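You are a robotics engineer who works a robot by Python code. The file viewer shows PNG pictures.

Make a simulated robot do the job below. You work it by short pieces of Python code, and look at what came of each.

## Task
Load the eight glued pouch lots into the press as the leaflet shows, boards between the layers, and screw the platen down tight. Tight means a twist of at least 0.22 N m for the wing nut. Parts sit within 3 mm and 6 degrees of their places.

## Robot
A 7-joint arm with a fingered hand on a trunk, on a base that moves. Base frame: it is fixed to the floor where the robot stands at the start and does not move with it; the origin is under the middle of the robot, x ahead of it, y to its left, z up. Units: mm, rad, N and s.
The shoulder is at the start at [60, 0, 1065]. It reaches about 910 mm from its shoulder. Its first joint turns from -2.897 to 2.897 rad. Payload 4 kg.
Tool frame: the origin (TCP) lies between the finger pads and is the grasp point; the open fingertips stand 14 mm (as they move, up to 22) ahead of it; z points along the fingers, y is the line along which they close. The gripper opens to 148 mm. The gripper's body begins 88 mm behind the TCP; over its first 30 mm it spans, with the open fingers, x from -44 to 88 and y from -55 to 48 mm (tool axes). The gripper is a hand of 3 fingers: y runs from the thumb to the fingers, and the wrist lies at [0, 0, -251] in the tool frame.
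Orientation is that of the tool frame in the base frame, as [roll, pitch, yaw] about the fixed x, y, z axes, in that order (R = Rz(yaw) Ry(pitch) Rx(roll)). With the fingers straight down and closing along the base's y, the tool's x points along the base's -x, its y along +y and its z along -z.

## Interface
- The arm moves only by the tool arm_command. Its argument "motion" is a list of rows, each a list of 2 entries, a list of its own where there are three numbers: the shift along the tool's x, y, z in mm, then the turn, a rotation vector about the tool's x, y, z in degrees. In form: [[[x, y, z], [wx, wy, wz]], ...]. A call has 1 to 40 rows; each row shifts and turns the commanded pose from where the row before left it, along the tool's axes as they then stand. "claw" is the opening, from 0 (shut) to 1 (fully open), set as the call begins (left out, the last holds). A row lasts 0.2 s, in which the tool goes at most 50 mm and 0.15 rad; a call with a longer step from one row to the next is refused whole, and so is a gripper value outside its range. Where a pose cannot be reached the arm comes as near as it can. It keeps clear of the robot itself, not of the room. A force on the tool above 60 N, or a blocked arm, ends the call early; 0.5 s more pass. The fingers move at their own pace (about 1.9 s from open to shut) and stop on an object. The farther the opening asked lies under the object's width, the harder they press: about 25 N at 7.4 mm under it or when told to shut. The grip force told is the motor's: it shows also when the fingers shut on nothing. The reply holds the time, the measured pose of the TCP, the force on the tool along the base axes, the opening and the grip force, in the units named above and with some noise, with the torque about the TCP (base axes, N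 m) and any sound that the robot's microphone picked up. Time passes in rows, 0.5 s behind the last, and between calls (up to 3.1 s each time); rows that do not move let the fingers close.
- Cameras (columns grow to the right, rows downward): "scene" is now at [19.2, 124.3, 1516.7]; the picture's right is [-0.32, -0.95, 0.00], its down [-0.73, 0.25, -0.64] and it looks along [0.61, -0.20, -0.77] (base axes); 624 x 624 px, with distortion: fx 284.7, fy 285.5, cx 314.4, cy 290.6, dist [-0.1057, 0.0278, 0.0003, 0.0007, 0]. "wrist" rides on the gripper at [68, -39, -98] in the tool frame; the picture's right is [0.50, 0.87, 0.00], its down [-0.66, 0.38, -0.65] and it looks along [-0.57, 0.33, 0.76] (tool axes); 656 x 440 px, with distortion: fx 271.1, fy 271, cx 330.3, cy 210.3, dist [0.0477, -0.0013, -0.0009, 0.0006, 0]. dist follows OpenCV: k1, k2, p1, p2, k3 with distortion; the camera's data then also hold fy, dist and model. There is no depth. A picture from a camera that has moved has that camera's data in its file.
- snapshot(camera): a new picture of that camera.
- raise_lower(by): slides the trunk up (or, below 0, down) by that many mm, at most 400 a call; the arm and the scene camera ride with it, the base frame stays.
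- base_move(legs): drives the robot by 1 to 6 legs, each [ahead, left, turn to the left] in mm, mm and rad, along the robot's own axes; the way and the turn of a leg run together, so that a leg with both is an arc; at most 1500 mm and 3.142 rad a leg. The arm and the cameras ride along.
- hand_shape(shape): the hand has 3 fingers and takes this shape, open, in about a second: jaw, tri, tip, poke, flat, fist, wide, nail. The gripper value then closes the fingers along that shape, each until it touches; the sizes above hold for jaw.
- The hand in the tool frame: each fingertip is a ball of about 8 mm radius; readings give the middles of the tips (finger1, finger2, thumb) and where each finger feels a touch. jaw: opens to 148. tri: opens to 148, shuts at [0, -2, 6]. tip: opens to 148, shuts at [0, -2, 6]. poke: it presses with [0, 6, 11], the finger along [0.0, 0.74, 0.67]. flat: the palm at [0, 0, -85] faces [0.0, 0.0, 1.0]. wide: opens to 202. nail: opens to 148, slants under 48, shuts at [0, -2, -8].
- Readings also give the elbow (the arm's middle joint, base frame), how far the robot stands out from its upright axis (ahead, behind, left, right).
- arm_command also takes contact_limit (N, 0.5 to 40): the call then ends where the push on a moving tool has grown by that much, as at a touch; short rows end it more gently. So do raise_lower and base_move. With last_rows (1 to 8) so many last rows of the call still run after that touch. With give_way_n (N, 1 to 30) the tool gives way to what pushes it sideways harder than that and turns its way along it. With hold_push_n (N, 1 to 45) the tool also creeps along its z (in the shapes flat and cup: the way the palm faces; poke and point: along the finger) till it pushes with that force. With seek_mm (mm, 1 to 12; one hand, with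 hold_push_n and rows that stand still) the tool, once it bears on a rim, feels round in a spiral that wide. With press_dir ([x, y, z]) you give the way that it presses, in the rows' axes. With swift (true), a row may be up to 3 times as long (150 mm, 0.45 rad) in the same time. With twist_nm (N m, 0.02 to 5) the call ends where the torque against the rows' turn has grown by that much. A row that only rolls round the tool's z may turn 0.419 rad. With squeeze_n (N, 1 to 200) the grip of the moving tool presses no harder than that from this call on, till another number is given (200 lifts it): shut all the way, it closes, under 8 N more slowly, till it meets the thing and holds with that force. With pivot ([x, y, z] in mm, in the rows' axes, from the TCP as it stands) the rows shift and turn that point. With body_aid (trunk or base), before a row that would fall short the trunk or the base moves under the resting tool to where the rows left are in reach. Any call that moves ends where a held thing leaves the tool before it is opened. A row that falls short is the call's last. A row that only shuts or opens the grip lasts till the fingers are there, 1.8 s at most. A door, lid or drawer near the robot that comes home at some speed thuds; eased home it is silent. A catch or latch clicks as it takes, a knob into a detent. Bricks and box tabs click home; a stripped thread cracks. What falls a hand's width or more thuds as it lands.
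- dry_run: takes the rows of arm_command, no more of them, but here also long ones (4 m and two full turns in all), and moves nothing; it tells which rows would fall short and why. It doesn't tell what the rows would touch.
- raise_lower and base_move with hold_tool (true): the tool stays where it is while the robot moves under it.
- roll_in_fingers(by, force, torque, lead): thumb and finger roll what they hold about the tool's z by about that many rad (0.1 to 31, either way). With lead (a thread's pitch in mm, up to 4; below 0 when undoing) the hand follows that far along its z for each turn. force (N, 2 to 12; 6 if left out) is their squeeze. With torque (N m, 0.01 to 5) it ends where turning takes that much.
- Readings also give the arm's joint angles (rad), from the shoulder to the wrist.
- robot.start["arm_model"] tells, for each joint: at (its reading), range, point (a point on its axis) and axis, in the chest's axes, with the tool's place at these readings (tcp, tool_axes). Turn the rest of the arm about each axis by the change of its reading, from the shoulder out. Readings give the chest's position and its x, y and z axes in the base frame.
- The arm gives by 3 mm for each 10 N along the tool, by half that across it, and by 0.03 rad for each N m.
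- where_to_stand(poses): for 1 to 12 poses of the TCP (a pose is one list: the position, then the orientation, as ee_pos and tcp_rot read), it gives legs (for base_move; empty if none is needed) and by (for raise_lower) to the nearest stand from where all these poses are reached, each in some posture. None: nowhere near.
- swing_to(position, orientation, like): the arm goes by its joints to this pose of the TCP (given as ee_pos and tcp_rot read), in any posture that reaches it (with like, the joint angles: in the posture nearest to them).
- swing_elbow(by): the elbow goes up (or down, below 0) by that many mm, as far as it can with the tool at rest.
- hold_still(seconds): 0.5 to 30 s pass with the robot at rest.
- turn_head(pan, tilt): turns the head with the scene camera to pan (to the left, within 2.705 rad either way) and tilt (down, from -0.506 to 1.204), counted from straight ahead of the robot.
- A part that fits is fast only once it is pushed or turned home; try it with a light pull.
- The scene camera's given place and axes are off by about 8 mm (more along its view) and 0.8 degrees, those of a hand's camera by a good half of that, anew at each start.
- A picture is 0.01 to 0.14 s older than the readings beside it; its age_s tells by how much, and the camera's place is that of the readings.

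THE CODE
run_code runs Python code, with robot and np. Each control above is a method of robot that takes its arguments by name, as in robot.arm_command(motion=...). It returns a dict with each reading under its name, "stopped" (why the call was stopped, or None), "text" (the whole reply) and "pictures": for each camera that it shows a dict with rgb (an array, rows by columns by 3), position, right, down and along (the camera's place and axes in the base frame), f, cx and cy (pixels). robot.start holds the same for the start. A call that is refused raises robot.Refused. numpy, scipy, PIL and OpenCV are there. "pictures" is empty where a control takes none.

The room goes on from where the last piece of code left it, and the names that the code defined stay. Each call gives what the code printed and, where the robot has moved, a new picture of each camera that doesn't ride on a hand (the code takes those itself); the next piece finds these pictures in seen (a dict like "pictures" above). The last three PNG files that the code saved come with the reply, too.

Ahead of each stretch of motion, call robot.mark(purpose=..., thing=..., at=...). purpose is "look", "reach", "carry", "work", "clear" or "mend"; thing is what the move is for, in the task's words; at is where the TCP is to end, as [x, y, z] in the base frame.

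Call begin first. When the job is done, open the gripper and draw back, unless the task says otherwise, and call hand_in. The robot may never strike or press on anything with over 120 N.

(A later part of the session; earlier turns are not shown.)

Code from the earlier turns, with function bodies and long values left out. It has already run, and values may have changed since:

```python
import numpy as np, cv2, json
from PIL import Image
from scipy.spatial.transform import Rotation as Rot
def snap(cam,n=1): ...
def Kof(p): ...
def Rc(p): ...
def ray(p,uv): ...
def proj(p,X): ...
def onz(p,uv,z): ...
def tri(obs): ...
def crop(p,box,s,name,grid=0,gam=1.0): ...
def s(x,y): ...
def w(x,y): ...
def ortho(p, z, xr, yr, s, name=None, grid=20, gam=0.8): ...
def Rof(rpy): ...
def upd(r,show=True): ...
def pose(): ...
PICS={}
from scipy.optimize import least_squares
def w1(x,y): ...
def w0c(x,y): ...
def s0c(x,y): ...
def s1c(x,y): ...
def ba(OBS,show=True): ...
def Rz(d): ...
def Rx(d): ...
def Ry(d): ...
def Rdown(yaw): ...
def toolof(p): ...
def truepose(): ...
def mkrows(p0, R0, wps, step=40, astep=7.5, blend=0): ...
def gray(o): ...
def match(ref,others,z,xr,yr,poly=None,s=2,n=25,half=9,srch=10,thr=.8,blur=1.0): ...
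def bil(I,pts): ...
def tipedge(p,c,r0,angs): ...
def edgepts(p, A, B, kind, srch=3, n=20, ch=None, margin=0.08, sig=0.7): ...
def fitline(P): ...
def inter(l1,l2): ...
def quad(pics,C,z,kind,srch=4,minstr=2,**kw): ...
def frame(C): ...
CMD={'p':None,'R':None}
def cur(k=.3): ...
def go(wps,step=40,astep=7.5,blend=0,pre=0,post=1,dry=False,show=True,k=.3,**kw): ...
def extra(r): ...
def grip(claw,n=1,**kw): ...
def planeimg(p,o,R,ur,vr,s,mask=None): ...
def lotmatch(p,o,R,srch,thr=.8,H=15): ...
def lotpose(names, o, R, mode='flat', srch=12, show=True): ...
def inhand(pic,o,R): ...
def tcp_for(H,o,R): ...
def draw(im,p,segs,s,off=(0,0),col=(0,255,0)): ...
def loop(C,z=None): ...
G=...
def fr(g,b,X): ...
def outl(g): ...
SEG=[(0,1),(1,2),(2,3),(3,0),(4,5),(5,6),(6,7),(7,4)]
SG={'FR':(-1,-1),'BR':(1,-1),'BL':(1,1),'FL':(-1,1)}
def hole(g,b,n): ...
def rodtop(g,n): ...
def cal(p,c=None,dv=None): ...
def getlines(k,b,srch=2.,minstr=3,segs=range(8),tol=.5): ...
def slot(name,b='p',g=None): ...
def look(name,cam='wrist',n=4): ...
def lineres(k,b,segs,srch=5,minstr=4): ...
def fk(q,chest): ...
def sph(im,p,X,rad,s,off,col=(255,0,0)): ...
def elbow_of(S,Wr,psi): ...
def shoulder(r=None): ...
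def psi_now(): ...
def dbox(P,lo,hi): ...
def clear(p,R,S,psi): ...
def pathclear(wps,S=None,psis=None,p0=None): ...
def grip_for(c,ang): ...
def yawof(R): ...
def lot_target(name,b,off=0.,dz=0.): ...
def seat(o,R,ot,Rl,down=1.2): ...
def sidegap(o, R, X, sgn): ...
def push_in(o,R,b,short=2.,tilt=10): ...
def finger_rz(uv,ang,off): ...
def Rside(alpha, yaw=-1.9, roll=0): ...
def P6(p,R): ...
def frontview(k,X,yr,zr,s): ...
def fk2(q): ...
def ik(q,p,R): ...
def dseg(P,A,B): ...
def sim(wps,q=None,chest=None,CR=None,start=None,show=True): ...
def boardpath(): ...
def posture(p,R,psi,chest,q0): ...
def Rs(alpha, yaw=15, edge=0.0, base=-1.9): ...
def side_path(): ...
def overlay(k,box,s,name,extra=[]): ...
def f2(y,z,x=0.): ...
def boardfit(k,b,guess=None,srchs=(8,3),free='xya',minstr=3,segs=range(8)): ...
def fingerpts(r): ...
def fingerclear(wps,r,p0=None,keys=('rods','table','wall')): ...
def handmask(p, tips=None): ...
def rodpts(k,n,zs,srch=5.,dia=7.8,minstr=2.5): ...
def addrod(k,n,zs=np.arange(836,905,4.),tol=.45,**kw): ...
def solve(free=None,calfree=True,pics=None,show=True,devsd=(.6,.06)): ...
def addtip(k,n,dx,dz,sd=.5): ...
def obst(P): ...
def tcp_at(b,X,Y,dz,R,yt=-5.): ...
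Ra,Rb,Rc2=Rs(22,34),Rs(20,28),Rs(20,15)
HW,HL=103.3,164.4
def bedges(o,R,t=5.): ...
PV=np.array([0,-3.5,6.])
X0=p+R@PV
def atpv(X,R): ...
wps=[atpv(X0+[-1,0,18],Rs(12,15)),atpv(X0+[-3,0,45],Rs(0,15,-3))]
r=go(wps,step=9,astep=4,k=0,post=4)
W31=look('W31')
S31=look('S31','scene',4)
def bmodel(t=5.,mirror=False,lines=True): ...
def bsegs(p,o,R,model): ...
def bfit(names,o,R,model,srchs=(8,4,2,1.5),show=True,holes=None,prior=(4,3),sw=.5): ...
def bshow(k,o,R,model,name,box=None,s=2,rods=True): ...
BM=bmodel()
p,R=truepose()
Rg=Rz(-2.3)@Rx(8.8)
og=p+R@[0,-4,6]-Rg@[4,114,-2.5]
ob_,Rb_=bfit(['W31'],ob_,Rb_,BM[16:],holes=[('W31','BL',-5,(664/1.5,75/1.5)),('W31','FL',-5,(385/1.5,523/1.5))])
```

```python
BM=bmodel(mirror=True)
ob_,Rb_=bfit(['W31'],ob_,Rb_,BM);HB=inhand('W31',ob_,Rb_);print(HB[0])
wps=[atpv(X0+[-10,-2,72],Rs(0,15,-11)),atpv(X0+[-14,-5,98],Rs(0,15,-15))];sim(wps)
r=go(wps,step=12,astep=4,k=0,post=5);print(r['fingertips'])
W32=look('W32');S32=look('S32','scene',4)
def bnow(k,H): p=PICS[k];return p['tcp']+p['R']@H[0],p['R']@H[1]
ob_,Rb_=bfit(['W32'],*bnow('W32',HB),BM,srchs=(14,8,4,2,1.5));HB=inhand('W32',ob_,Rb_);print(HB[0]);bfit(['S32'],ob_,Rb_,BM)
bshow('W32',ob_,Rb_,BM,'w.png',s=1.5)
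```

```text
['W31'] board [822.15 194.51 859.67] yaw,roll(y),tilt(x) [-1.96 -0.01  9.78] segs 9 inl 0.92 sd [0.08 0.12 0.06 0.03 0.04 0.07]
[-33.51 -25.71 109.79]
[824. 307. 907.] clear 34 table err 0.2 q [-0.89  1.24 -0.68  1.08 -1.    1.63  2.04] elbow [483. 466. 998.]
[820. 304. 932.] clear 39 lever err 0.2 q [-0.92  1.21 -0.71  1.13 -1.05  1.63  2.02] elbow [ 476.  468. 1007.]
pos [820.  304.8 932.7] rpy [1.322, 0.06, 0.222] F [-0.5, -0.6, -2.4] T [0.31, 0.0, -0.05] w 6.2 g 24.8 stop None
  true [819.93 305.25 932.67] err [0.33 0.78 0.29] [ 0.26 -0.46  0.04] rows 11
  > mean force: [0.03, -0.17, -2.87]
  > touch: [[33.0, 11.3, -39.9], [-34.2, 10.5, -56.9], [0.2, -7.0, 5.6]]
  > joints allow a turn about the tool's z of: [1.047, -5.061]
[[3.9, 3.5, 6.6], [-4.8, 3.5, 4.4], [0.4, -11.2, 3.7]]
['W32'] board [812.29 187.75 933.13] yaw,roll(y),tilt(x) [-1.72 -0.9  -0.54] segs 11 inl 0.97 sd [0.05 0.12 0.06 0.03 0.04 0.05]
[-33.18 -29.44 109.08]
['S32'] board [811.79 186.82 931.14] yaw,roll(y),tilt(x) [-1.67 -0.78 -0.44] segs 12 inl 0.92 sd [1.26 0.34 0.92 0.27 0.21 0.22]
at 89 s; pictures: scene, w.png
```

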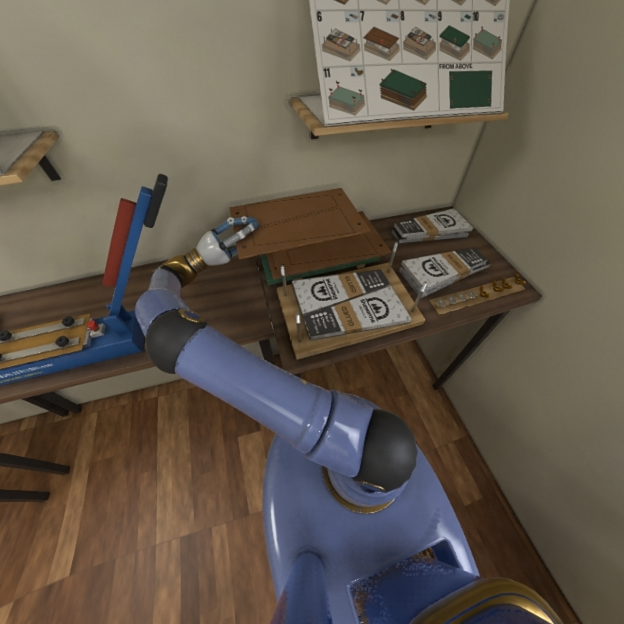

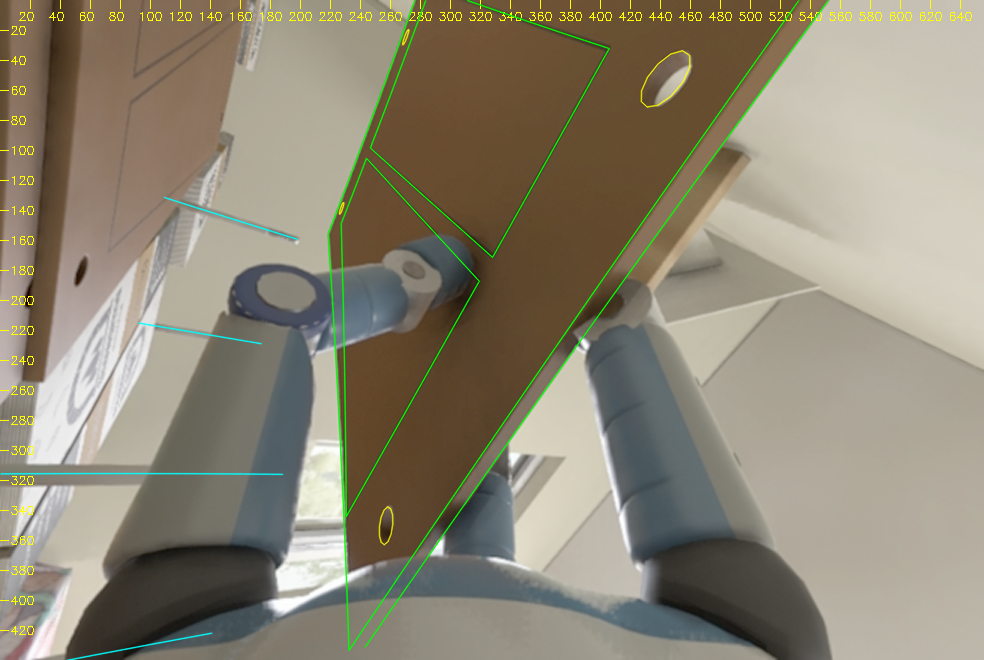

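```python
def btarget(dz,t=5.,tilt=0.): return np.array([G['px'],G['py'],G['zr']+t+dz]),Rz(G['pa'])@Rx(tilt)
pt,Rt=tcp_for(HB,*btarget(7));print(pt)
p,R=cur()
wps=[([650,303,932],Rt),([pt[0]+4,280,930],None),(pt+[0,0,2],None,20),(pt,None)]
sim(wps);print(fingerclear(wps,13,keys=('rods','table')))
r=go(wps,step=30,blend=1,post=4);print(r['fingertips'])
W33=look('W33',n=6);S33=look('S33','scene',8)
ob_,Rb_=bfit(['W33'],*bnow('W33',HB),BM);HB=inhand('W33',ob_,Rb_);print(HB[0]);bfit(['S33'],ob_,Rb_,BM);print(btarget(7)[0],G['pa'])
bshow('W33',ob_,Rb_,BM,'w.png',s=2)
for n in SG:
    e=rodpts('W33',n,np.arange(850,908,5.),srch=3.5);print(n,e[:,1].round(1))
```

```text
[606.65 236.03 923.77]
[650. 303. 932.] clear 35 lever err 0.3 q [-1.29  0.92 -0.71  1.83 -0.97  1.64  2.34] elbow [ 362.  493. 1097.]
[611. 280. 930.] clear 52 table err 0.1 q [-1.36  0.85 -0.71  2.01 -0.95  1.62  2.44] elbow [ 341.  487. 1116.]
[607. 236. 926.] clear 42 rods err 0.0 q [-1.33  0.83 -0.74  2.13 -1.    1.53  2.52] elbow [ 347.  480. 1122.]
[607. 236. 924.] clear 42 rods err 0.0 q [-1.33  0.84 -0.74  2.12 -1.    1.53  2.52] elbow [ 348.  481. 1120.]
[(20, 'rods'), (26, 'rods'), (24, 'rods'), (23, 'rods')]
pos [604.8 236.6 924.5] rpy [1.337, 0.074, 0.222] F [-0.3, 0.0, -2.9] T [0.3, 0.02, -0.02] w 5.8 g 25.2 stop None
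  true [605.33 236.45 924.4 ] err [-1.32  0.42  0.62] [0.09 0.08 0.17] rows 16
  > mean force: [0.02, 0.12, -2.83]
  > touch: [[31.5, 11.1, -40.3], [-34.1, 11.7, -56.9], [0.2, -8.6, 5.7]]
  > joints allow a turn about the tool's z of: [1.745, -5.76]
[[3.9, 3.5, 6.6], [-4.8, 3.5, 4.4], [0.2, -11.5, 4.0]]
['W33'] board [598.14 118.66 923.14] yaw,roll(y),tilt(x) [-1.53  0.2   0.23] segs 11 inl 0.96 sd [0.06 0.11 0.06 0.03 0.04 0.05]
[-32.64 -29.98 109.38]
['S33'] board [597.98 118.5  921.41] yaw,roll(y),tilt(x) [-1.68  0.19  0.39] segs 12 inl 0.98 sd [0.99 0.47 1.17 0.28 0.22 0.19]
[598.53 118.56 923.18] -1.9525492320009534
FR [ 0.2  0.3  0.3  0.2 -0.1  0.1  0.1  0.1  0.3  0.5  0.4  0.3]
BR []
BL []
FL []
at 93 s; pictures: scene, w.png
```

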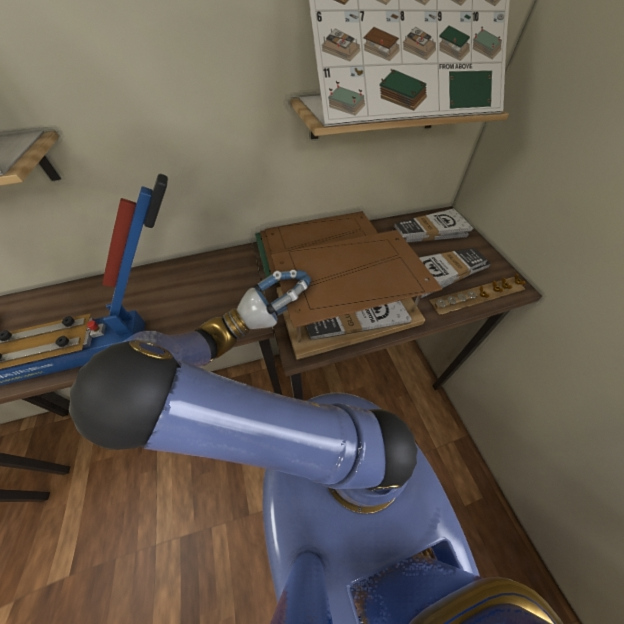

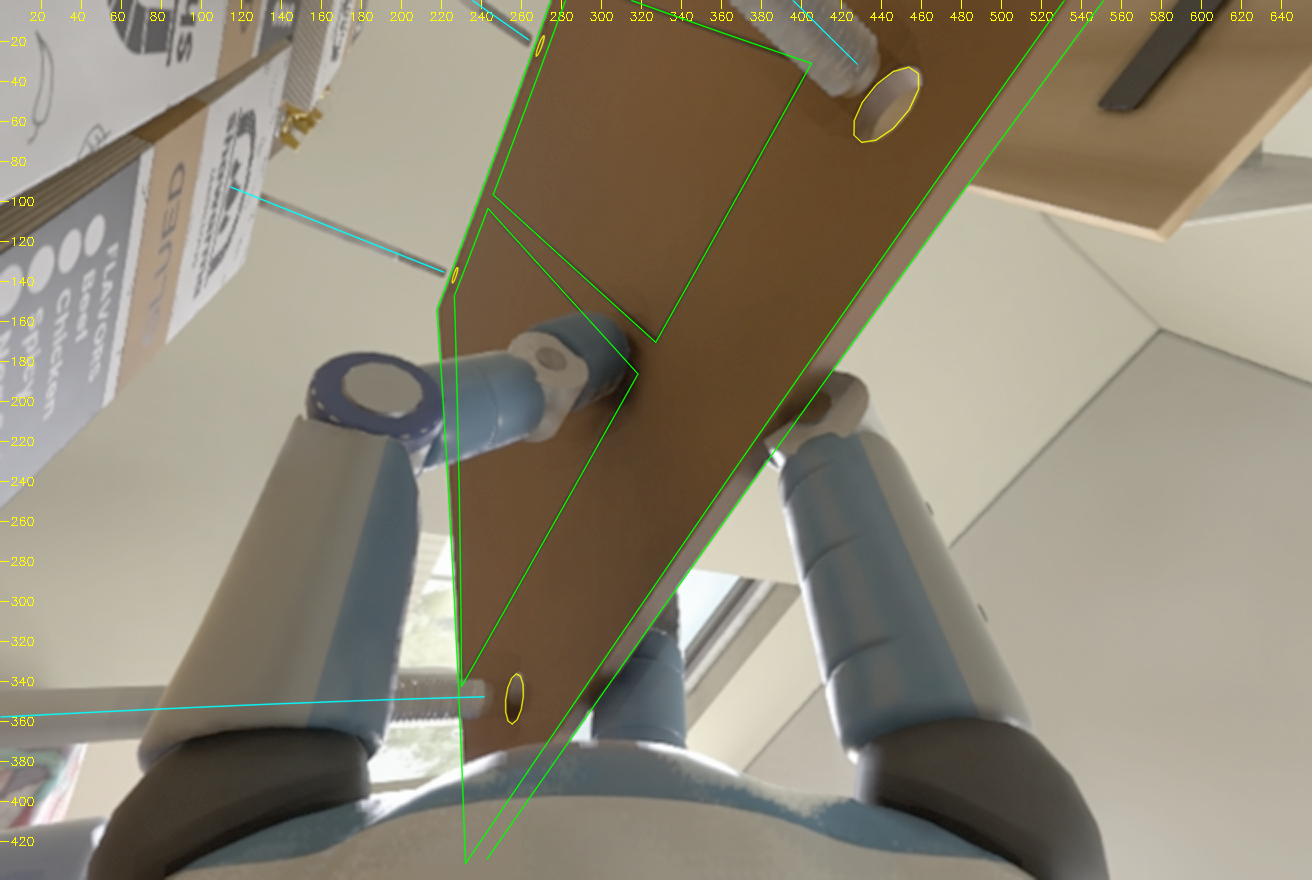

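```python
def rodoff(k,n,zs,srch=3.,dia=7.8):
    p=PICS[k];q=cal(p);I=p['f32'];X=rodtop(G,n);d=X-q['position'];s_=np.cross(d,[0,0,1.]);s_/=np.linalg.norm(s_);D=np.linalg.norm(d)
    off=np.arange(-srch-dia,srch+dia+.01,.05);P=np.array([X[0],X[1],0])+off[:,None,None]*s_+np.array(zs)[None,:,None]*np.array([0,0,1.])
    uv=proj(q,P.reshape(-1,3)).reshape(len(off),len(zs),2);ok=(uv.min((0,2))>1)&(uv[...,0].max(0)<I.shape[1]-2)&(uv[...,1].max(0)<I.shape[0]-2)
    if ok.sum()<2: return None
    v=bil(I,uv[:,ok]);v=cv2.GaussianBlur(v,(1,0),sigmaX=.01,sigmaY=max(3,.5*D/271/.05));g=np.linalg.norm(np.gradient(v,axis=0),axis=2);g=np.sqrt(g).mean(1)**2
    h=int(dia/2/.05);sc=np.sqrt(np.roll(g,h)*np.roll(g,-h));i=np.argmax(np.where(np.abs(off)<=srch,sc,0));w_=14
    a=i-h-w_+np.argmax(g[i-h-w_:i-h+w_+1]);b=i+h-w_+np.argmax(g[i+h-w_:i+h+w_+1])
    return (off[a]+off[b])/2,off[b]-off[a],s_[:2],D
def rodfit(k,zr={'BL':(890,907),'FL':(886,900),'FR':(860,905),'BR':(870,905)},show=True):
    A=[];b=[]
    for n in SG:
        m=rodoff(k,n,np.linspace(*zr[n],25))
        if m is None: continue
        off,dia,s_,D=m;rel=(hole(G,'p',n)-fr(G,'p',[0,0,0]))[:2];w_=1/(.15+D/2000)
        if show: print(n,'off %.2f dia %.1f'%(off,dia),end='; ')
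        if abs(dia-7.7)<1.2: A.append(w_*np.r_[s_,np.radians(1)*(s_@[-rel[1],rel[0]])]);b.append(w_*off)
    A=np.r_[np.array(A).reshape(-1,3),np.diag([1,1,8.])];b=np.r_[b,0,0,0];x=np.linalg.lstsq(A,b,rcond=None)[0]
    if show: print('\n rods shift',x)
    return x
def holeerr(o,R,x,t=5.):
    g=dict(G);g['px']+=x[0];g['py']+=x[1];g['pa']+=x[2]
    E={n:o+R@[SG[n][0]*G['ax'],SG[n][1]*G['ay'],-t]-rodtop(g,n) for n in SG};print({n:v.round(1).tolist() for n,v in E.items()});return g
x=rodfit('W33');g=holeerr(ob_,Rb_,x)
```

```text
FR off 0.20 dia 6.8; BR off 0.25 dia 6.8; FL off -0.37 dia 8.8; 
 rods shift [-0.16 -0.47 -0.04]
{'FR': [0.9, -0.0, 6.6], 'BR': [0.9, 1.1, 6.1], 'BL': [-1.4, 1.2, 7.3], 'FL': [-1.4, 0.1, 7.8]}
at 93 s; pictures: none, as the robot has not moved
```

```python
def rodviews(k,o,R,name,t=5.):
    ims=[];q=cal(PICS[k])
    for n in('FL','BL','FR','BR'):
        X=rodtop(G,n);d=X-q['position'];s_=np.cross(d,[0,0,1.]);s_/=np.linalg.norm(s_)
        im=planeimg(q,X,np.array([s_,[0,0,-1.],np.cross(s_,[0,0,-1.])]).T,(-12,12),(-16,24),12);im=(255*(im/255.)**.6).astype(np.uint8)
        for u in(-3.9,3.9): cv2.line(im,(int((u+12)*12),192),(int((u+12)*12),480),(0,255,255))
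        Hc=o+R@[SG[n][0]*G['ax'],SG[n][1]*G['ay'],-t];nn=np.cross(s_,[0,0,1.]);Y=q['position']+(Hc-q['position'])*((X-q['position'])@nn)/((Hc-q['position'])@nn)
        cv2.drawMarker(im,(int(((Y-X)@s_+12)*12),int((X[2]-Y[2]+16)*12)),(255,255,0),0,14);cv2.putText(im,n+' s=%.2f,%.2f'%tuple(s_[:2]),(2,14),0,.45,(255,0,0));ims.append(im)
    Image.fromarray(np.hstack(ims)).save(name)
rodviews('W33',ob_,Rb_,'a.png')
print(rodoff('W33','BL',np.linspace(903,908,15),srch=2))
```

```text
None
at 93 s; pictures: a.png
```

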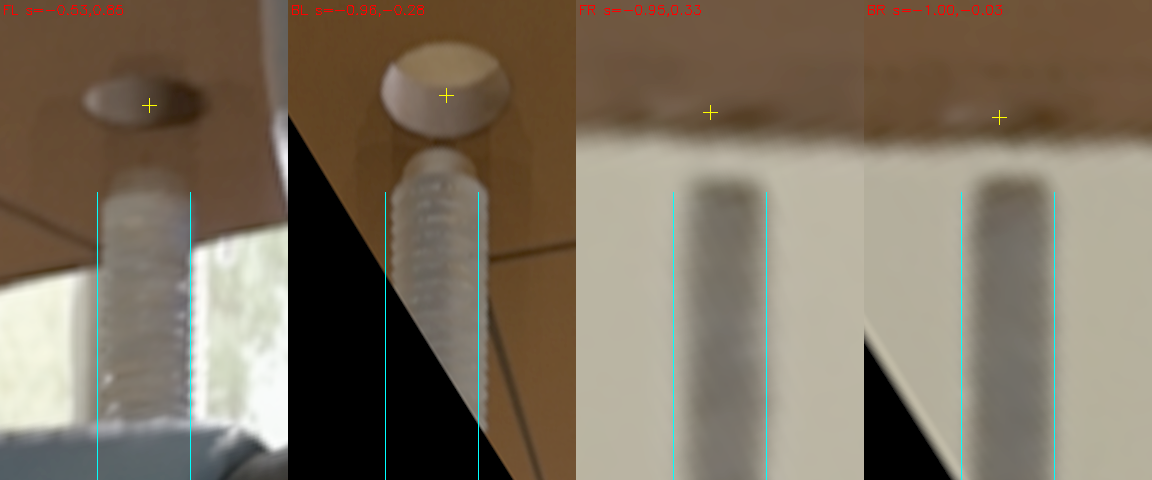

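```python
def bmove(o,R,ot,Rt_):
    # commanded pose that takes the held thing from (o,R) to (ot,Rt_)
    p,Rcmd=cur(0);pm,Rm=truepose();dR=Rt_@R.T
    return p+(np.array(ot)+dR@(pm-o)-pm),dR@Rcmd
ot=ob_+[-.25,-.2,-3];Rt_=Rz(yawof(Rb_)-.33)
p1,R1=bmove(ob_,Rb_,ot,Rt_)
r=go([(p1,R1),(p1-[0,0,17],None,3.5)],pre=0,post=3,k=0,contact_limit=6)
W34=look('W34');S34=look('S34','scene',4)
ob_,Rb_=bfit(['W34'],*bnow('W34',HB),BM)
a=bshow('W34',ob_,Rb_,BM,None,s=1.5);b=crop(S34,(230,210,450,360),4,None);Image.fromarray(np.hstack([a[:600],b])).save('w.png')
```

```text
pos [606.2 236.4 901.6] rpy [1.333, 0.066, 0.212] F [-0.6, 0.9, -2.3] T [0.36, 0.02, 0.0] w 5.8 g 25.0 stop None
  true [606.2  236.43 902.96] err [-0.88  0.64 -0.35] [ 0.3  -0.09 -0.22] rows 9
  > mean force: [-0.2, 0.0, -2.95]
  > touch: [[32.5, 11.5, -40.3], [-34.3, 10.2, -57.2], [0.0, -7.4, 5.4]]
  > joints allow a turn about the tool's z of: [1.745, -5.76]
['W34'] board [597.52 118.7  901.52] yaw,roll(y),tilt(x) [-2.26 -0.17  0.27] segs 12 inl 0.95 sd [0.06 0.12 0.06 0.03 0.04 0.05]
at 95 s; pictures: scene, w.png
```

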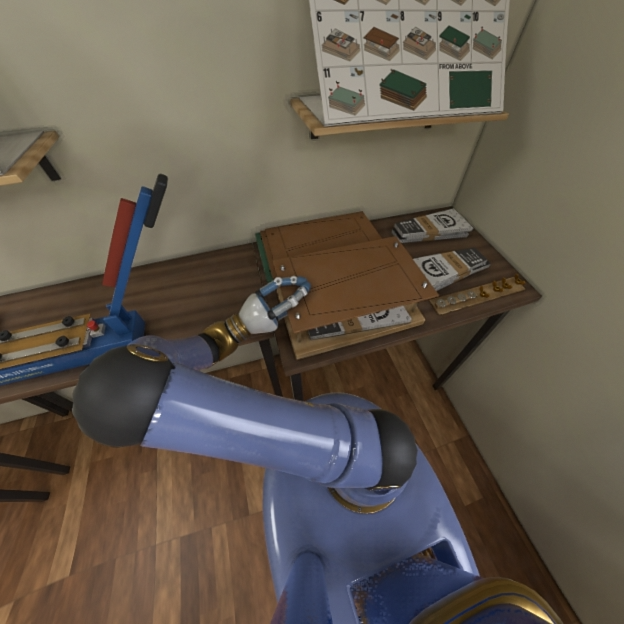

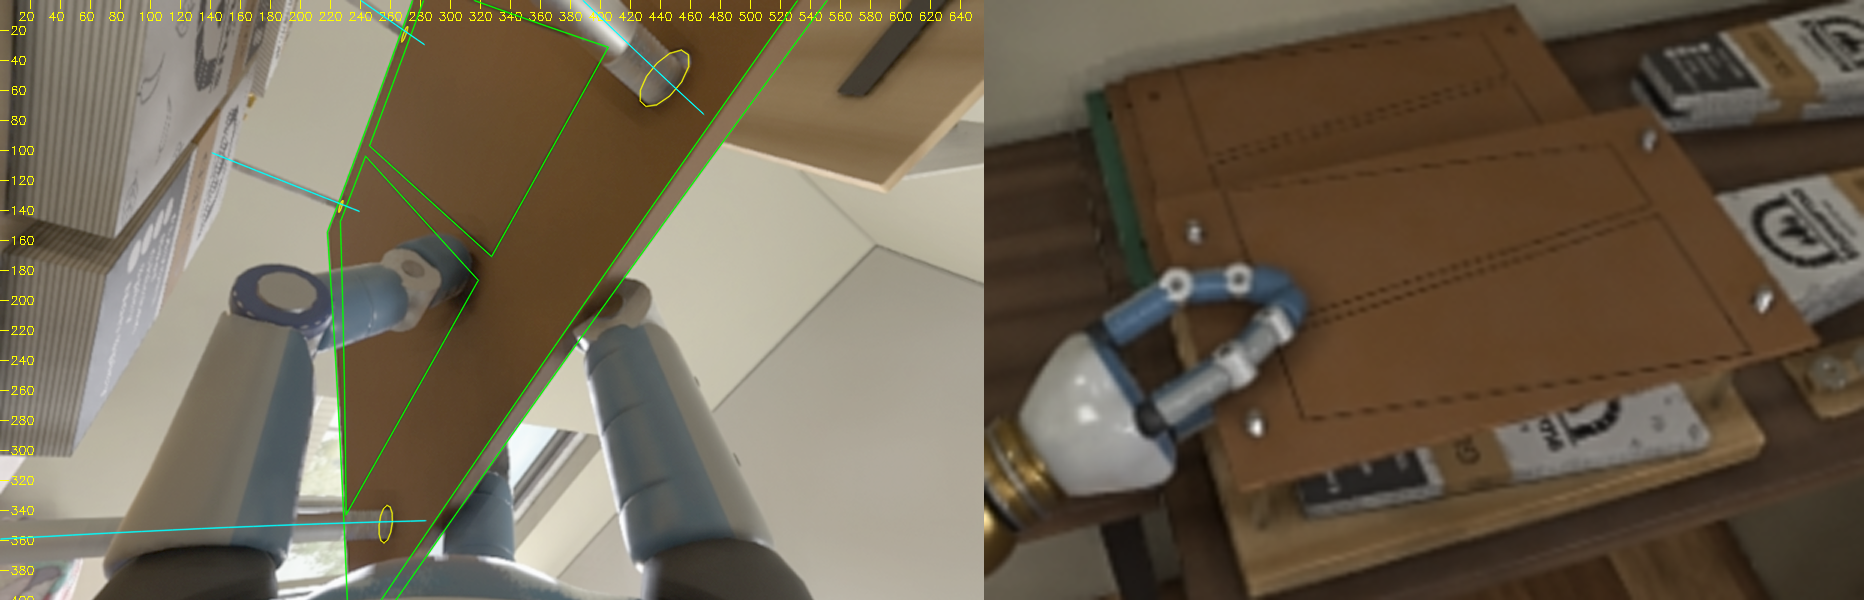

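```python
p,R=cur(.5);X0=p+R@PV;print(X0)
def tip_e(R,de): return Rz(G['pa'])@Rx(de)@Rz(-G['pa'])@R
uy=Rz(G['pa'])@[0,1,0]
def st(z,e,dy=0.,e0=-14.3,R=R): return atpv(np.r_[X0[:2],z]+uy*dy,tip_e(R,e-e0))
wps=[st(876,-10,-.3),st(863,-2,-.6),st(853,12,-.6),st(848,21,-.6)]
sim(wps);print(fingerclear(wps,12,keys=('rods','table','base')))
r=go(wps[:2],step=5,astep=3,k=.5,post=3,contact_limit=15)
W35=look('W35');ob_,Rb_=bfit(['W35'],ob_-[0,0,49],Rz(-2)@Rx(6),BM,srchs=(14,8,4,2,1.5))
bshow('W35',ob_,Rb_,BM,'w.png',s=1.3)
```

```text
[607.89 229.57 901.17]
[607. 236. 878.] clear 14 table err 0.2 q [-1.27  0.9  -0.66  2.09 -0.93  1.48  2.59] elbow [ 364.  488. 1102.]
[607. 235. 866.] clear 15 table err 0.2 q [-1.26  0.83 -0.65  2.1  -0.9   1.42  2.6 ] elbow [ 361.  474. 1122.]
[607. 234. 858.] clear 21 table err 0.2 q [-1.25  0.66 -0.65  2.13 -0.86  1.31  2.59] elbow [ 352.  437. 1163.]
[607. 233. 853.] clear 36 rods err 0.1 q [-1.24  0.55 -0.65  2.15 -0.84  1.24  2.58] elbow [ 346.  408. 1187.]
[(14, 'rods'), (7, 'base'), (7, 'base'), (8, 'base')]
pos [605.3 234.1 867.5] rpy [1.531, 0.018, 0.22] F [-0.6, 1.5, -0.9] T [0.04, -0.01, 0.01] w 5.8 g 25.4 stop None
  true [606.56 234.58 867.44] err [-0.03 -0.36  1.13] [-0.58 -0.01  0.18] rows 11
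  > mean force: [-0.08, 2.05, -0.29]
  > touch: [-, -, [0.4, -6.6, 4.4]]
  > joints allow a turn about the tool's z of: [1.745, -5.934]
['W35'] board [598.6  117.52 852.73] yaw,roll(y),tilt(x) [-1.89  0.97  6.68] segs 11 inl 0.76 sd [0.08 0.15 0.06 0.04 0.04 0.07]
at 97 s; pictures: scene, w.png
```

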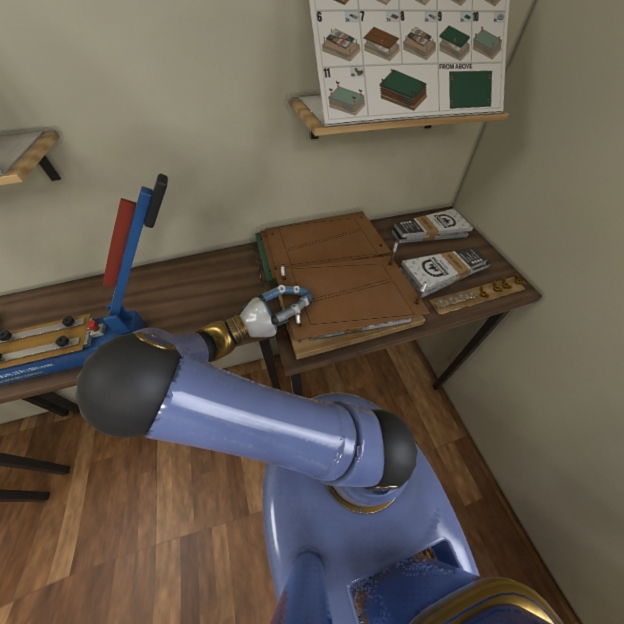

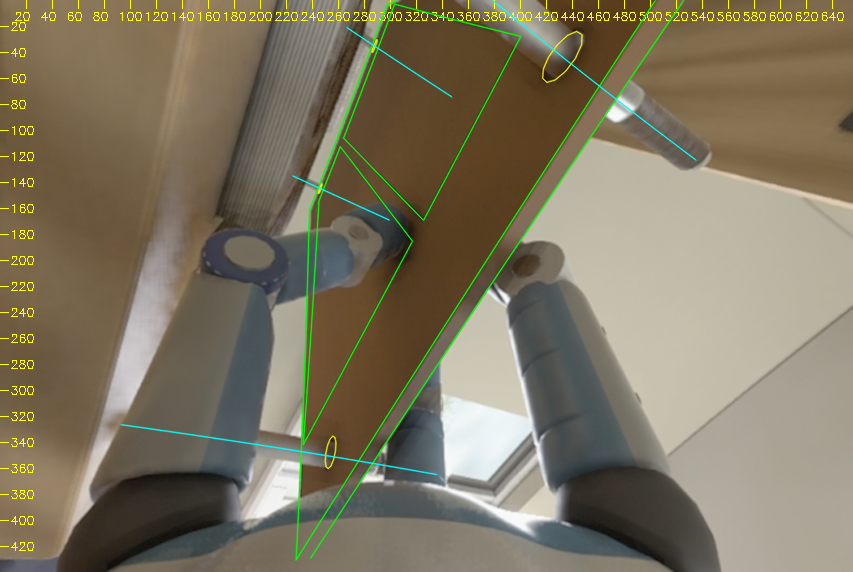

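```python
wps=[st(853,12,.2),st(847,21,.2)]
r=go(wps,step=4,astep=3.5,k=0,post=3,contact_limit=15);print(r['fingertips'])
W36=look('W36');S36=look('S36','scene',4);ob_,Rb_=bfit(['S36'],[598.5,118.5,836],Rz(-2)@Rx(6),BM)
p,R=truepose();print('thumb',Rz(-G['pa'])@(p+R@np.array(r['fingertips'][2])-fr(G,'p',[0,0,0])))
a=bshow('W36',ob_,Rb_,BM,None,s=1.5);b=crop(S36,(230,220,450,370),4,None);Image.fromarray(np.hstack([a[:600],b])).save('w.png')
```

```text
pos [606.1 233.  852.1] rpy [1.909, -0.082, 0.209] F [-0.2, -1.4, 1.0] T [-0.28, 0.0, 0.0] w 4.6 g 24.8 stop None
  true [605.46 233.39 852.82] err [-1.1  -0.59  0.46] [-1.1  -0.05  0.15] rows 10
  > mean force: [0.04, -0.82, -0.23]
  > touch: [-, -, [0.7, -10.2, 4.8]]
  > joints allow a turn about the tool's z of: [2.094, -5.76]
[[4.0, 2.1, 5.8], [-4.8, 3.5, 4.4], [-0.2, -13.9, 6.7]]
['S36'] board [598.12 118.87 834.81] yaw,roll(y),tilt(x) [-1.97  0.03  5.99] segs 12 inl 0.96 sd [1.14 0.55 1.6  0.33 0.26 0.19]
thumb [  4.44 113.61  33.76]
at 100 s; pictures: scene, w.png
```

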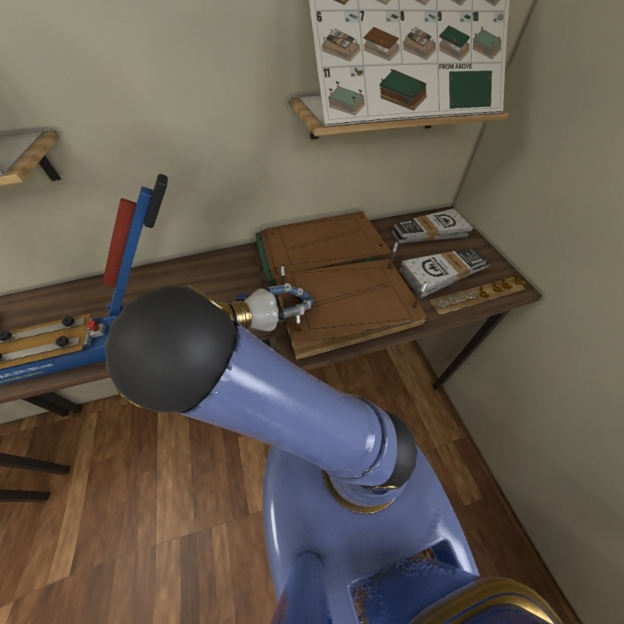

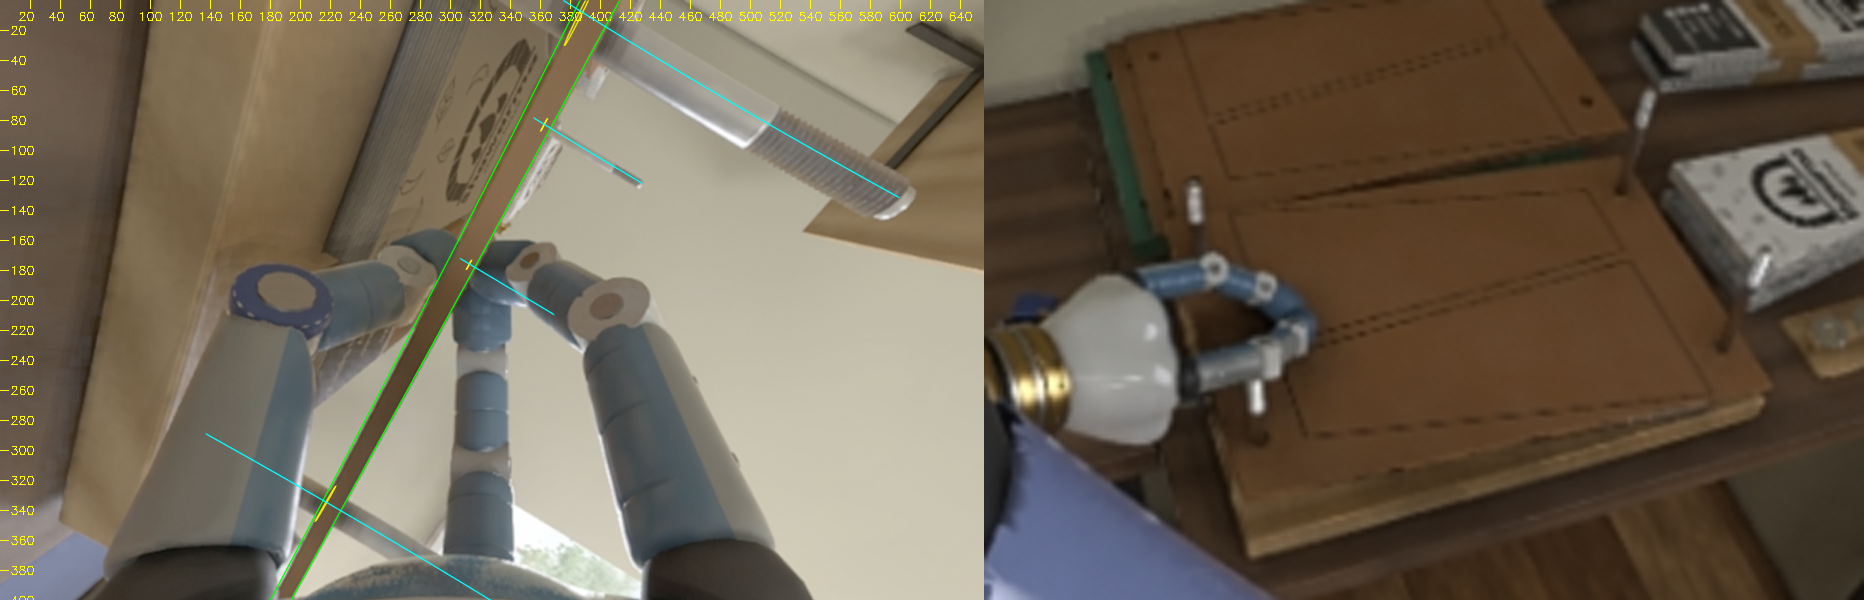

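```python
robot.mark(purpose='clear',thing='board 1',at=[600,330,860])
R36=cur(0)[1];TT=np.array([0,-23,6.])
def thumb_at(Y,z,e,b='p',X=4.4,R0=R36,e0=21):
    R=tip_e(R0,e-e0);return (fr(G,b,[X,Y,z])-R@TT,R)
wps=[thumb_at(119,26,22),thumb_at(140,24,33),thumb_at(144,11.5,40),thumb_at(160,11.5,40),thumb_at(185,13,40)]
sim(wps);print(fingerclear(wps,23,keys=('rods','table','base')))
r=go(wps[:3],claw=.203,pre=2,step=6,astep=3.5,k=.5,post=3,contact_limit=10);print(r['fingertips'])
p,R=truepose();print('thumb',Rz(-G['pa'])@(p+R@np.array(r['fingertips'][2])-fr(G,'p',[0,0,0])))
W37=look('W37');crop(W37,(0,0,656,440),1.3,'w.png',gam=.7)
```

```text
[606. 234. 853.] clear 36 rods err 0.1 q [-1.24  0.54 -0.66  2.16 -0.83  1.23  2.57] elbow [ 344.  405. 1190.]
[606. 251. 850.] clear 38 rods err 0.2 q [-1.23  0.42 -0.64  2.15 -0.77  1.18  2.54] elbow [ 334.  372. 1211.]
[606. 252. 837.] clear 36 rods err 0.2 q [-1.2   0.36 -0.64  2.18 -0.74  1.09  2.54] elbow [ 332.  355. 1220.]
[607. 268. 837.] clear 43 rods err 0.2 q [-1.21  0.38 -0.62  2.15 -0.71  1.11  2.53] elbow [ 332.  363. 1216.]
[608. 293. 838.] clear 61 rods err 0.0 q [-1.23  0.42 -0.6   2.08 -0.67  1.16  2.53] elbow [ 333.  373. 1211.]
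[(5, 'base'), (7, 'base'), (1, 'base'), (1, 'base'), (2, 'base')]
pos [605.3 251.4 837.2] rpy [2.256, -0.159, 0.168] F [-0.4, 0.7, -0.2] T [-0.27, -0.04, -0.03] w 28.2 g 5.0 stop None
  true [606.26 250.94 836.7 ] err [ 0.14 -1.08  0.09] [0.09 0.04 0.25] rows 13
  > mean force: [-0.1, 0.04, -0.12]
  > touch: [[3.5, 1.2, 4.9], [-2.9, 2.1, 5.9], [1.4, -27.2, -18.7]]
  > joints allow a turn about the tool's z of: [2.269, -5.585]
[[7.3, 5.4, 0.1], [-6.5, 6.8, 0.3], [-0.2, -19.4, 2.6]]
thumb [  3.5  143.11  16.45]
at 105 s; pictures: scene, w.png
```

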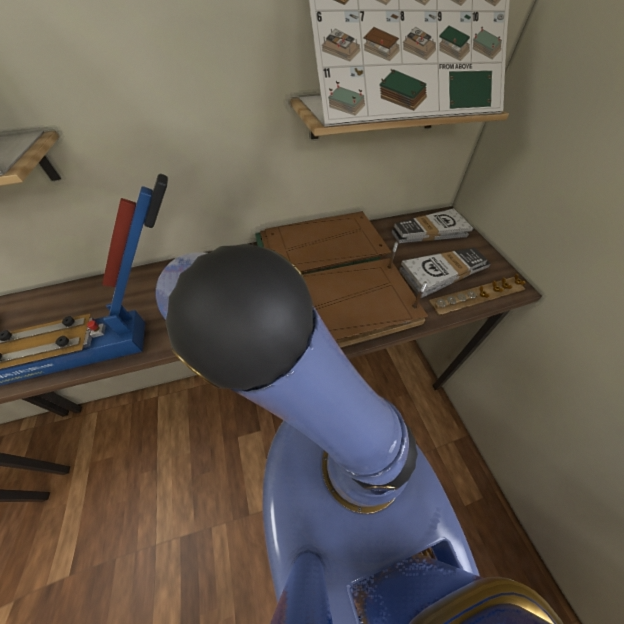

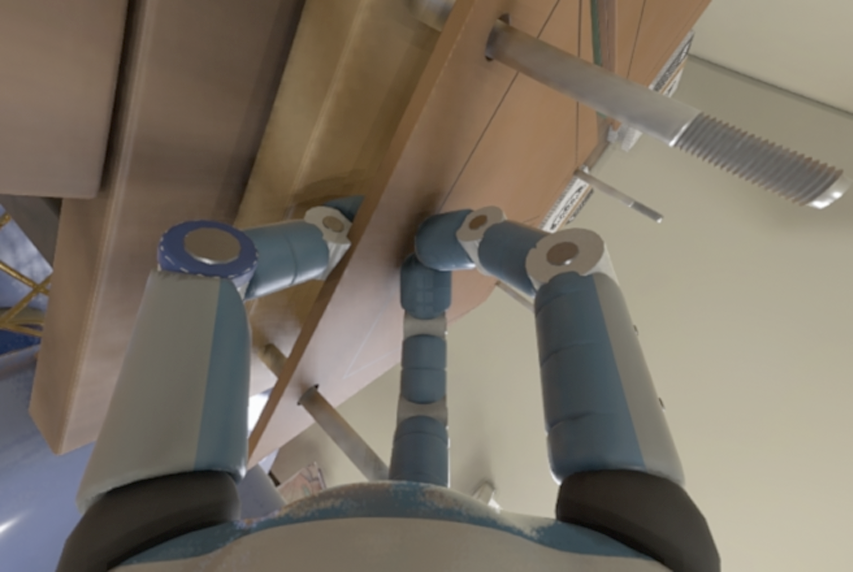

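```python
TT=np.array([0,-31,6.])
wps=[thumb_at(146,11,40),thumb_at(160,11,40),thumb_at(186,13,40)]
r=go(wps[:1],claw=.31,step=2.5,k=.3,post=3);print(r['fingertips'])
p,R=truepose();print('thumb',Rz(-G['pa'])@(p+R@np.array(r['fingertips'][2])-fr(G,'p',[0,0,0])))
```

```text
pos [606.1 249.2 842.7] rpy [2.261, -0.16, 0.167] F [0.0, 1.3, 3.3] T [0.05, 0.02, 0.01] w 49.1 g 0.0 stop None
  true [606.27 251.14 842.02] err [ 0.2   2.26 -0.22] [0.44 0.02 0.19] rows 6
  > mean force: [-0.03, -0.04, 1.22]
  > touch: [-, -, [-5.2, -37.2, 13.5]]
  > joints allow a turn about the tool's z of: [2.269, -5.585]
[[26.4, 15.5, 5.7], [-26.1, 15.2, 6.3], [0.0, -33.9, 5.1]]
thumb [  4.2  151.03   9.26]
at 106 s; pictures: scene
```

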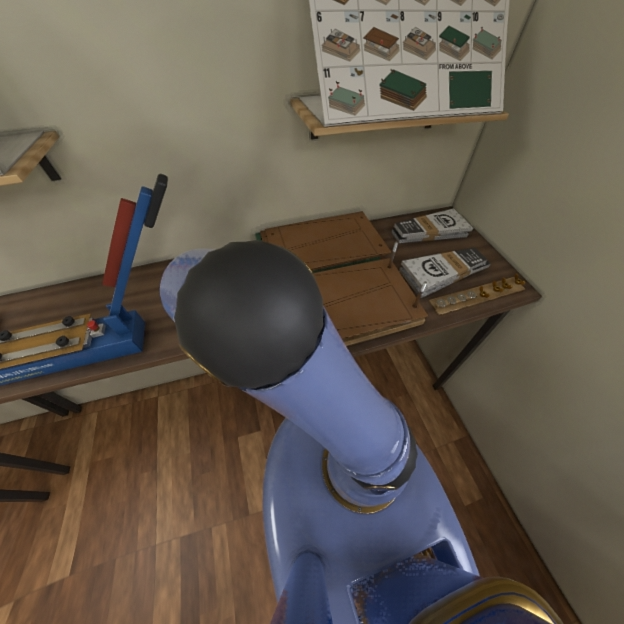

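```python
wps=[thumb_at(160,12.5,40),thumb_at(190,14,40)]
r=go(wps,step=8,k=0,post=1)
W38=look('W38')
wps=[([600,320,890],Rs(52,20)),([575,335,960],Rdown(-50)),([575,345,965],Rdown(-8))]
sim(wps);print(fingerclear(wps,34,keys=('rods',)))
r=go(wps,post=2);print(r['joint angles'],psi_now())
W39=look('W39',n=6);S39=look('S39','scene',6)
G.update({'c'+c:G['p'+c] for c in 'xyza'});G['cz']=G['pz']+13.2+5
boardfit('W39','c',srchs=(5,3,2),free='xyaz')
a=crop(W38,(0,0,656,440),1.2,None,gam=.7);b=crop(W39,(0,0,656,440),1.2,None,gam=.7);Image.fromarray(np.hstack([a,b])).save('w.png')
```

```text
pos [605.9 293.  844.9] rpy [2.261, -0.158, 0.167] F [0.9, -0.3, 0.8] T [0.01, 0.01, 0.0] w 47.7 g 0.0 stop None
  true [605.36 293.42 846.1 ] err [-2.21  0.57  0.86] [0.31 0.07 0.1 ] rows 7
  > joints allow a turn about the tool's z of: [2.094, -5.76]
[600. 320. 890.] clear 69 lever err 0.0 q [-1.19  0.2  -0.55  2.   -0.56  1.25  2.14] elbow [ 312.  308. 1239.]
[575. 335. 960.] clear 69 lever err 0.0 q [-1.07 -0.09 -0.68  1.89 -0.06  1.33  1.27] elbow [ 276.  213. 1253.]
[575. 345. 965.] clear 72 lever err 0.0 q [-1.13 -0.08 -0.72  1.86 -0.06  1.34  0.56] elbow [ 279.  216. 1253.]
[(19, 'rods'), (29, 'rods'), (50, 'rods')]
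pos [575.4 344.1 965.5] rpy [-3.141, -0.007, 1.429] F [-1.1, -0.8, 0.3] T [0.0, 0.0, 0.02] w 47.0 g 0.0 stop None
  true [575.88 346.17 965.6 ] err [0.88 1.17 0.6 ] [ 0.51 -0.1  -0.03] rows 17
  > mean force: [0.07, 0.19, 0.02]
  > joints allow a turn about the tool's z of: [2.443, -4.538]
[-1.065, -0.084, -0.663, 1.864, -0.045, 1.34, 0.548] -0.07412625962664657
W39 c {'x': 599.63, 'y': 119.3, 'z': 822.39, 'a': -1.98} segs [0, 1, 2, 3, 4, 5, 6, 7] med 0.09
at 111 s; pictures: scene, w.png
```

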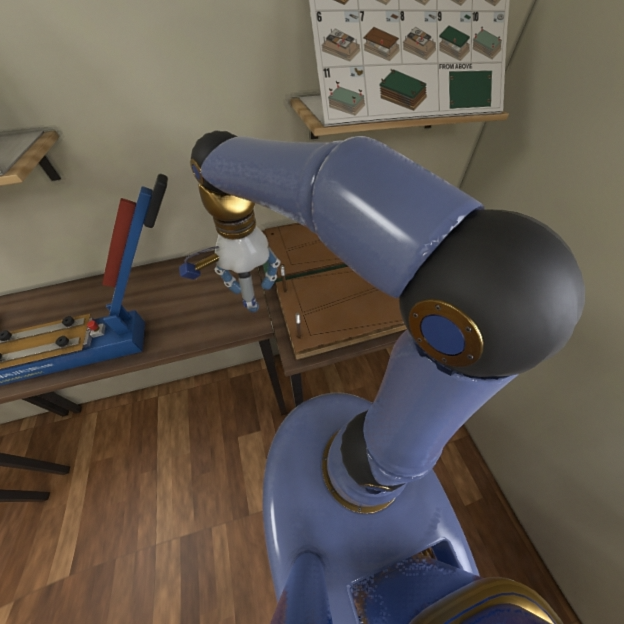

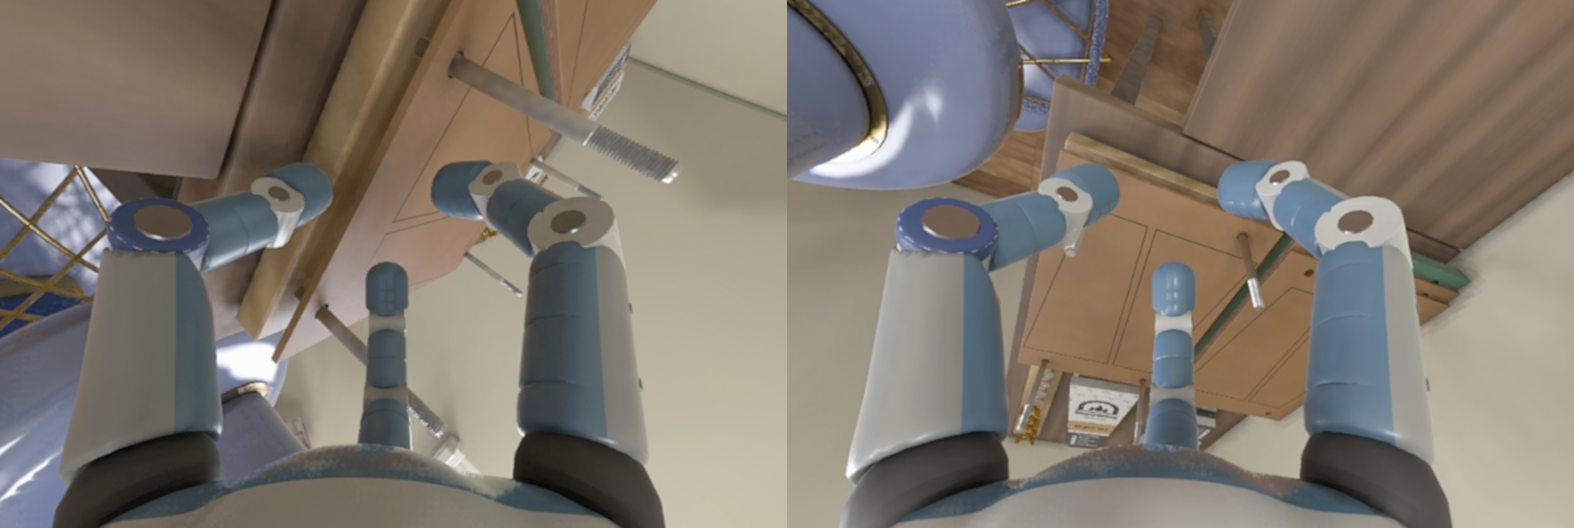

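```python
TH=13.0
def set_layer(n):
    # frame 't': where layer n's lots go (between press and board frames)
    for c in 'xya': G['t'+c]=(G['p'+c]+G['c'+c])/2
    G['tz']=G['pz']+n*(TH+5.05)
set_layer(1)
robot.mark(purpose='reach',thing='pouch lot 3',at=[641,-193,825])
r=upd(robot.base_move(legs=[[9,-226,0]]));print(r['chest position'],r['chest axes'][0]);CMD['p']=None
g,yaw=grip_for([625.3,-202],92.05);print(g,yaw)
wps=[([610,-90,960],Rdown(yaw)),([g[0]-3,g[1],875],None)]
sim(wps);print(fingerclear(wps,82,keys=('rods',)))
r=go(wps,claw=1,blend=1,post=2)
W40=look('W40');of,Rf=lotpose(['W40'],[625.3,-202,823],Rz(92),'flat')
ob,Rb=lotpose(['W40'],[806,-266,823],Rz(-90),'flat',srch=22)
crop(W40,(0,0,656,440),1.2,'w.png')
```

```text
pos [582.8 121.  964.7] rpy [-3.141, -0.009, 1.428] F [1.0, 0.3, -0.6] T [0.03, 0.0, 0.0] w 47.0 g 0.0 stop None
[204.1, 4.4, 915.5] [1.0, -0.0093, -0.0001]
[ 640.31 -190.39] -4.020000000000003
[610. -90. 960.] clear 70 ledge err 0.0 q [-0.83 -0.01 -1.08  1.81 -0.    1.33 -0.19] elbow [ 298.   -7. 1252.]
[ 637. -190.  875.] clear 50 ledge err 0.0 q [-0.37  0.4  -1.06  1.79  0.38  1.18 -0.74] elbow [ 413.   26. 1219.]
[(31, 'rods'), (14, 'rods')]
pos [ 638.7 -192.1  874.4] rpy [-3.14, -0.001, 1.506] F [-0.7, 0.1, -0.4] T [0.02, 0.01, 0.0] w 147.1 g 0.1 stop None
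  true [ 637.78 -190.26  874.75] err [ 0.47  0.14 -0.25] [ 0.12 -0.01  0.19] rows 12
  > mean force: [0.08, 0.03, -0.15]
  > joints allow a turn about the tool's z of: [4.363, -2.443]
['W40'] lot [ 624.24 -202.22  821.63] yaw,pitch,roll [92.12  0.    0.  ] n [60] rms 0.07
['W40'] lot [ 800.08 -266.2   821.41] yaw,pitch,roll [-93.05   0.     0.  ] n [42] rms 0.11
at 116 s; pictures: scene, w.png
```

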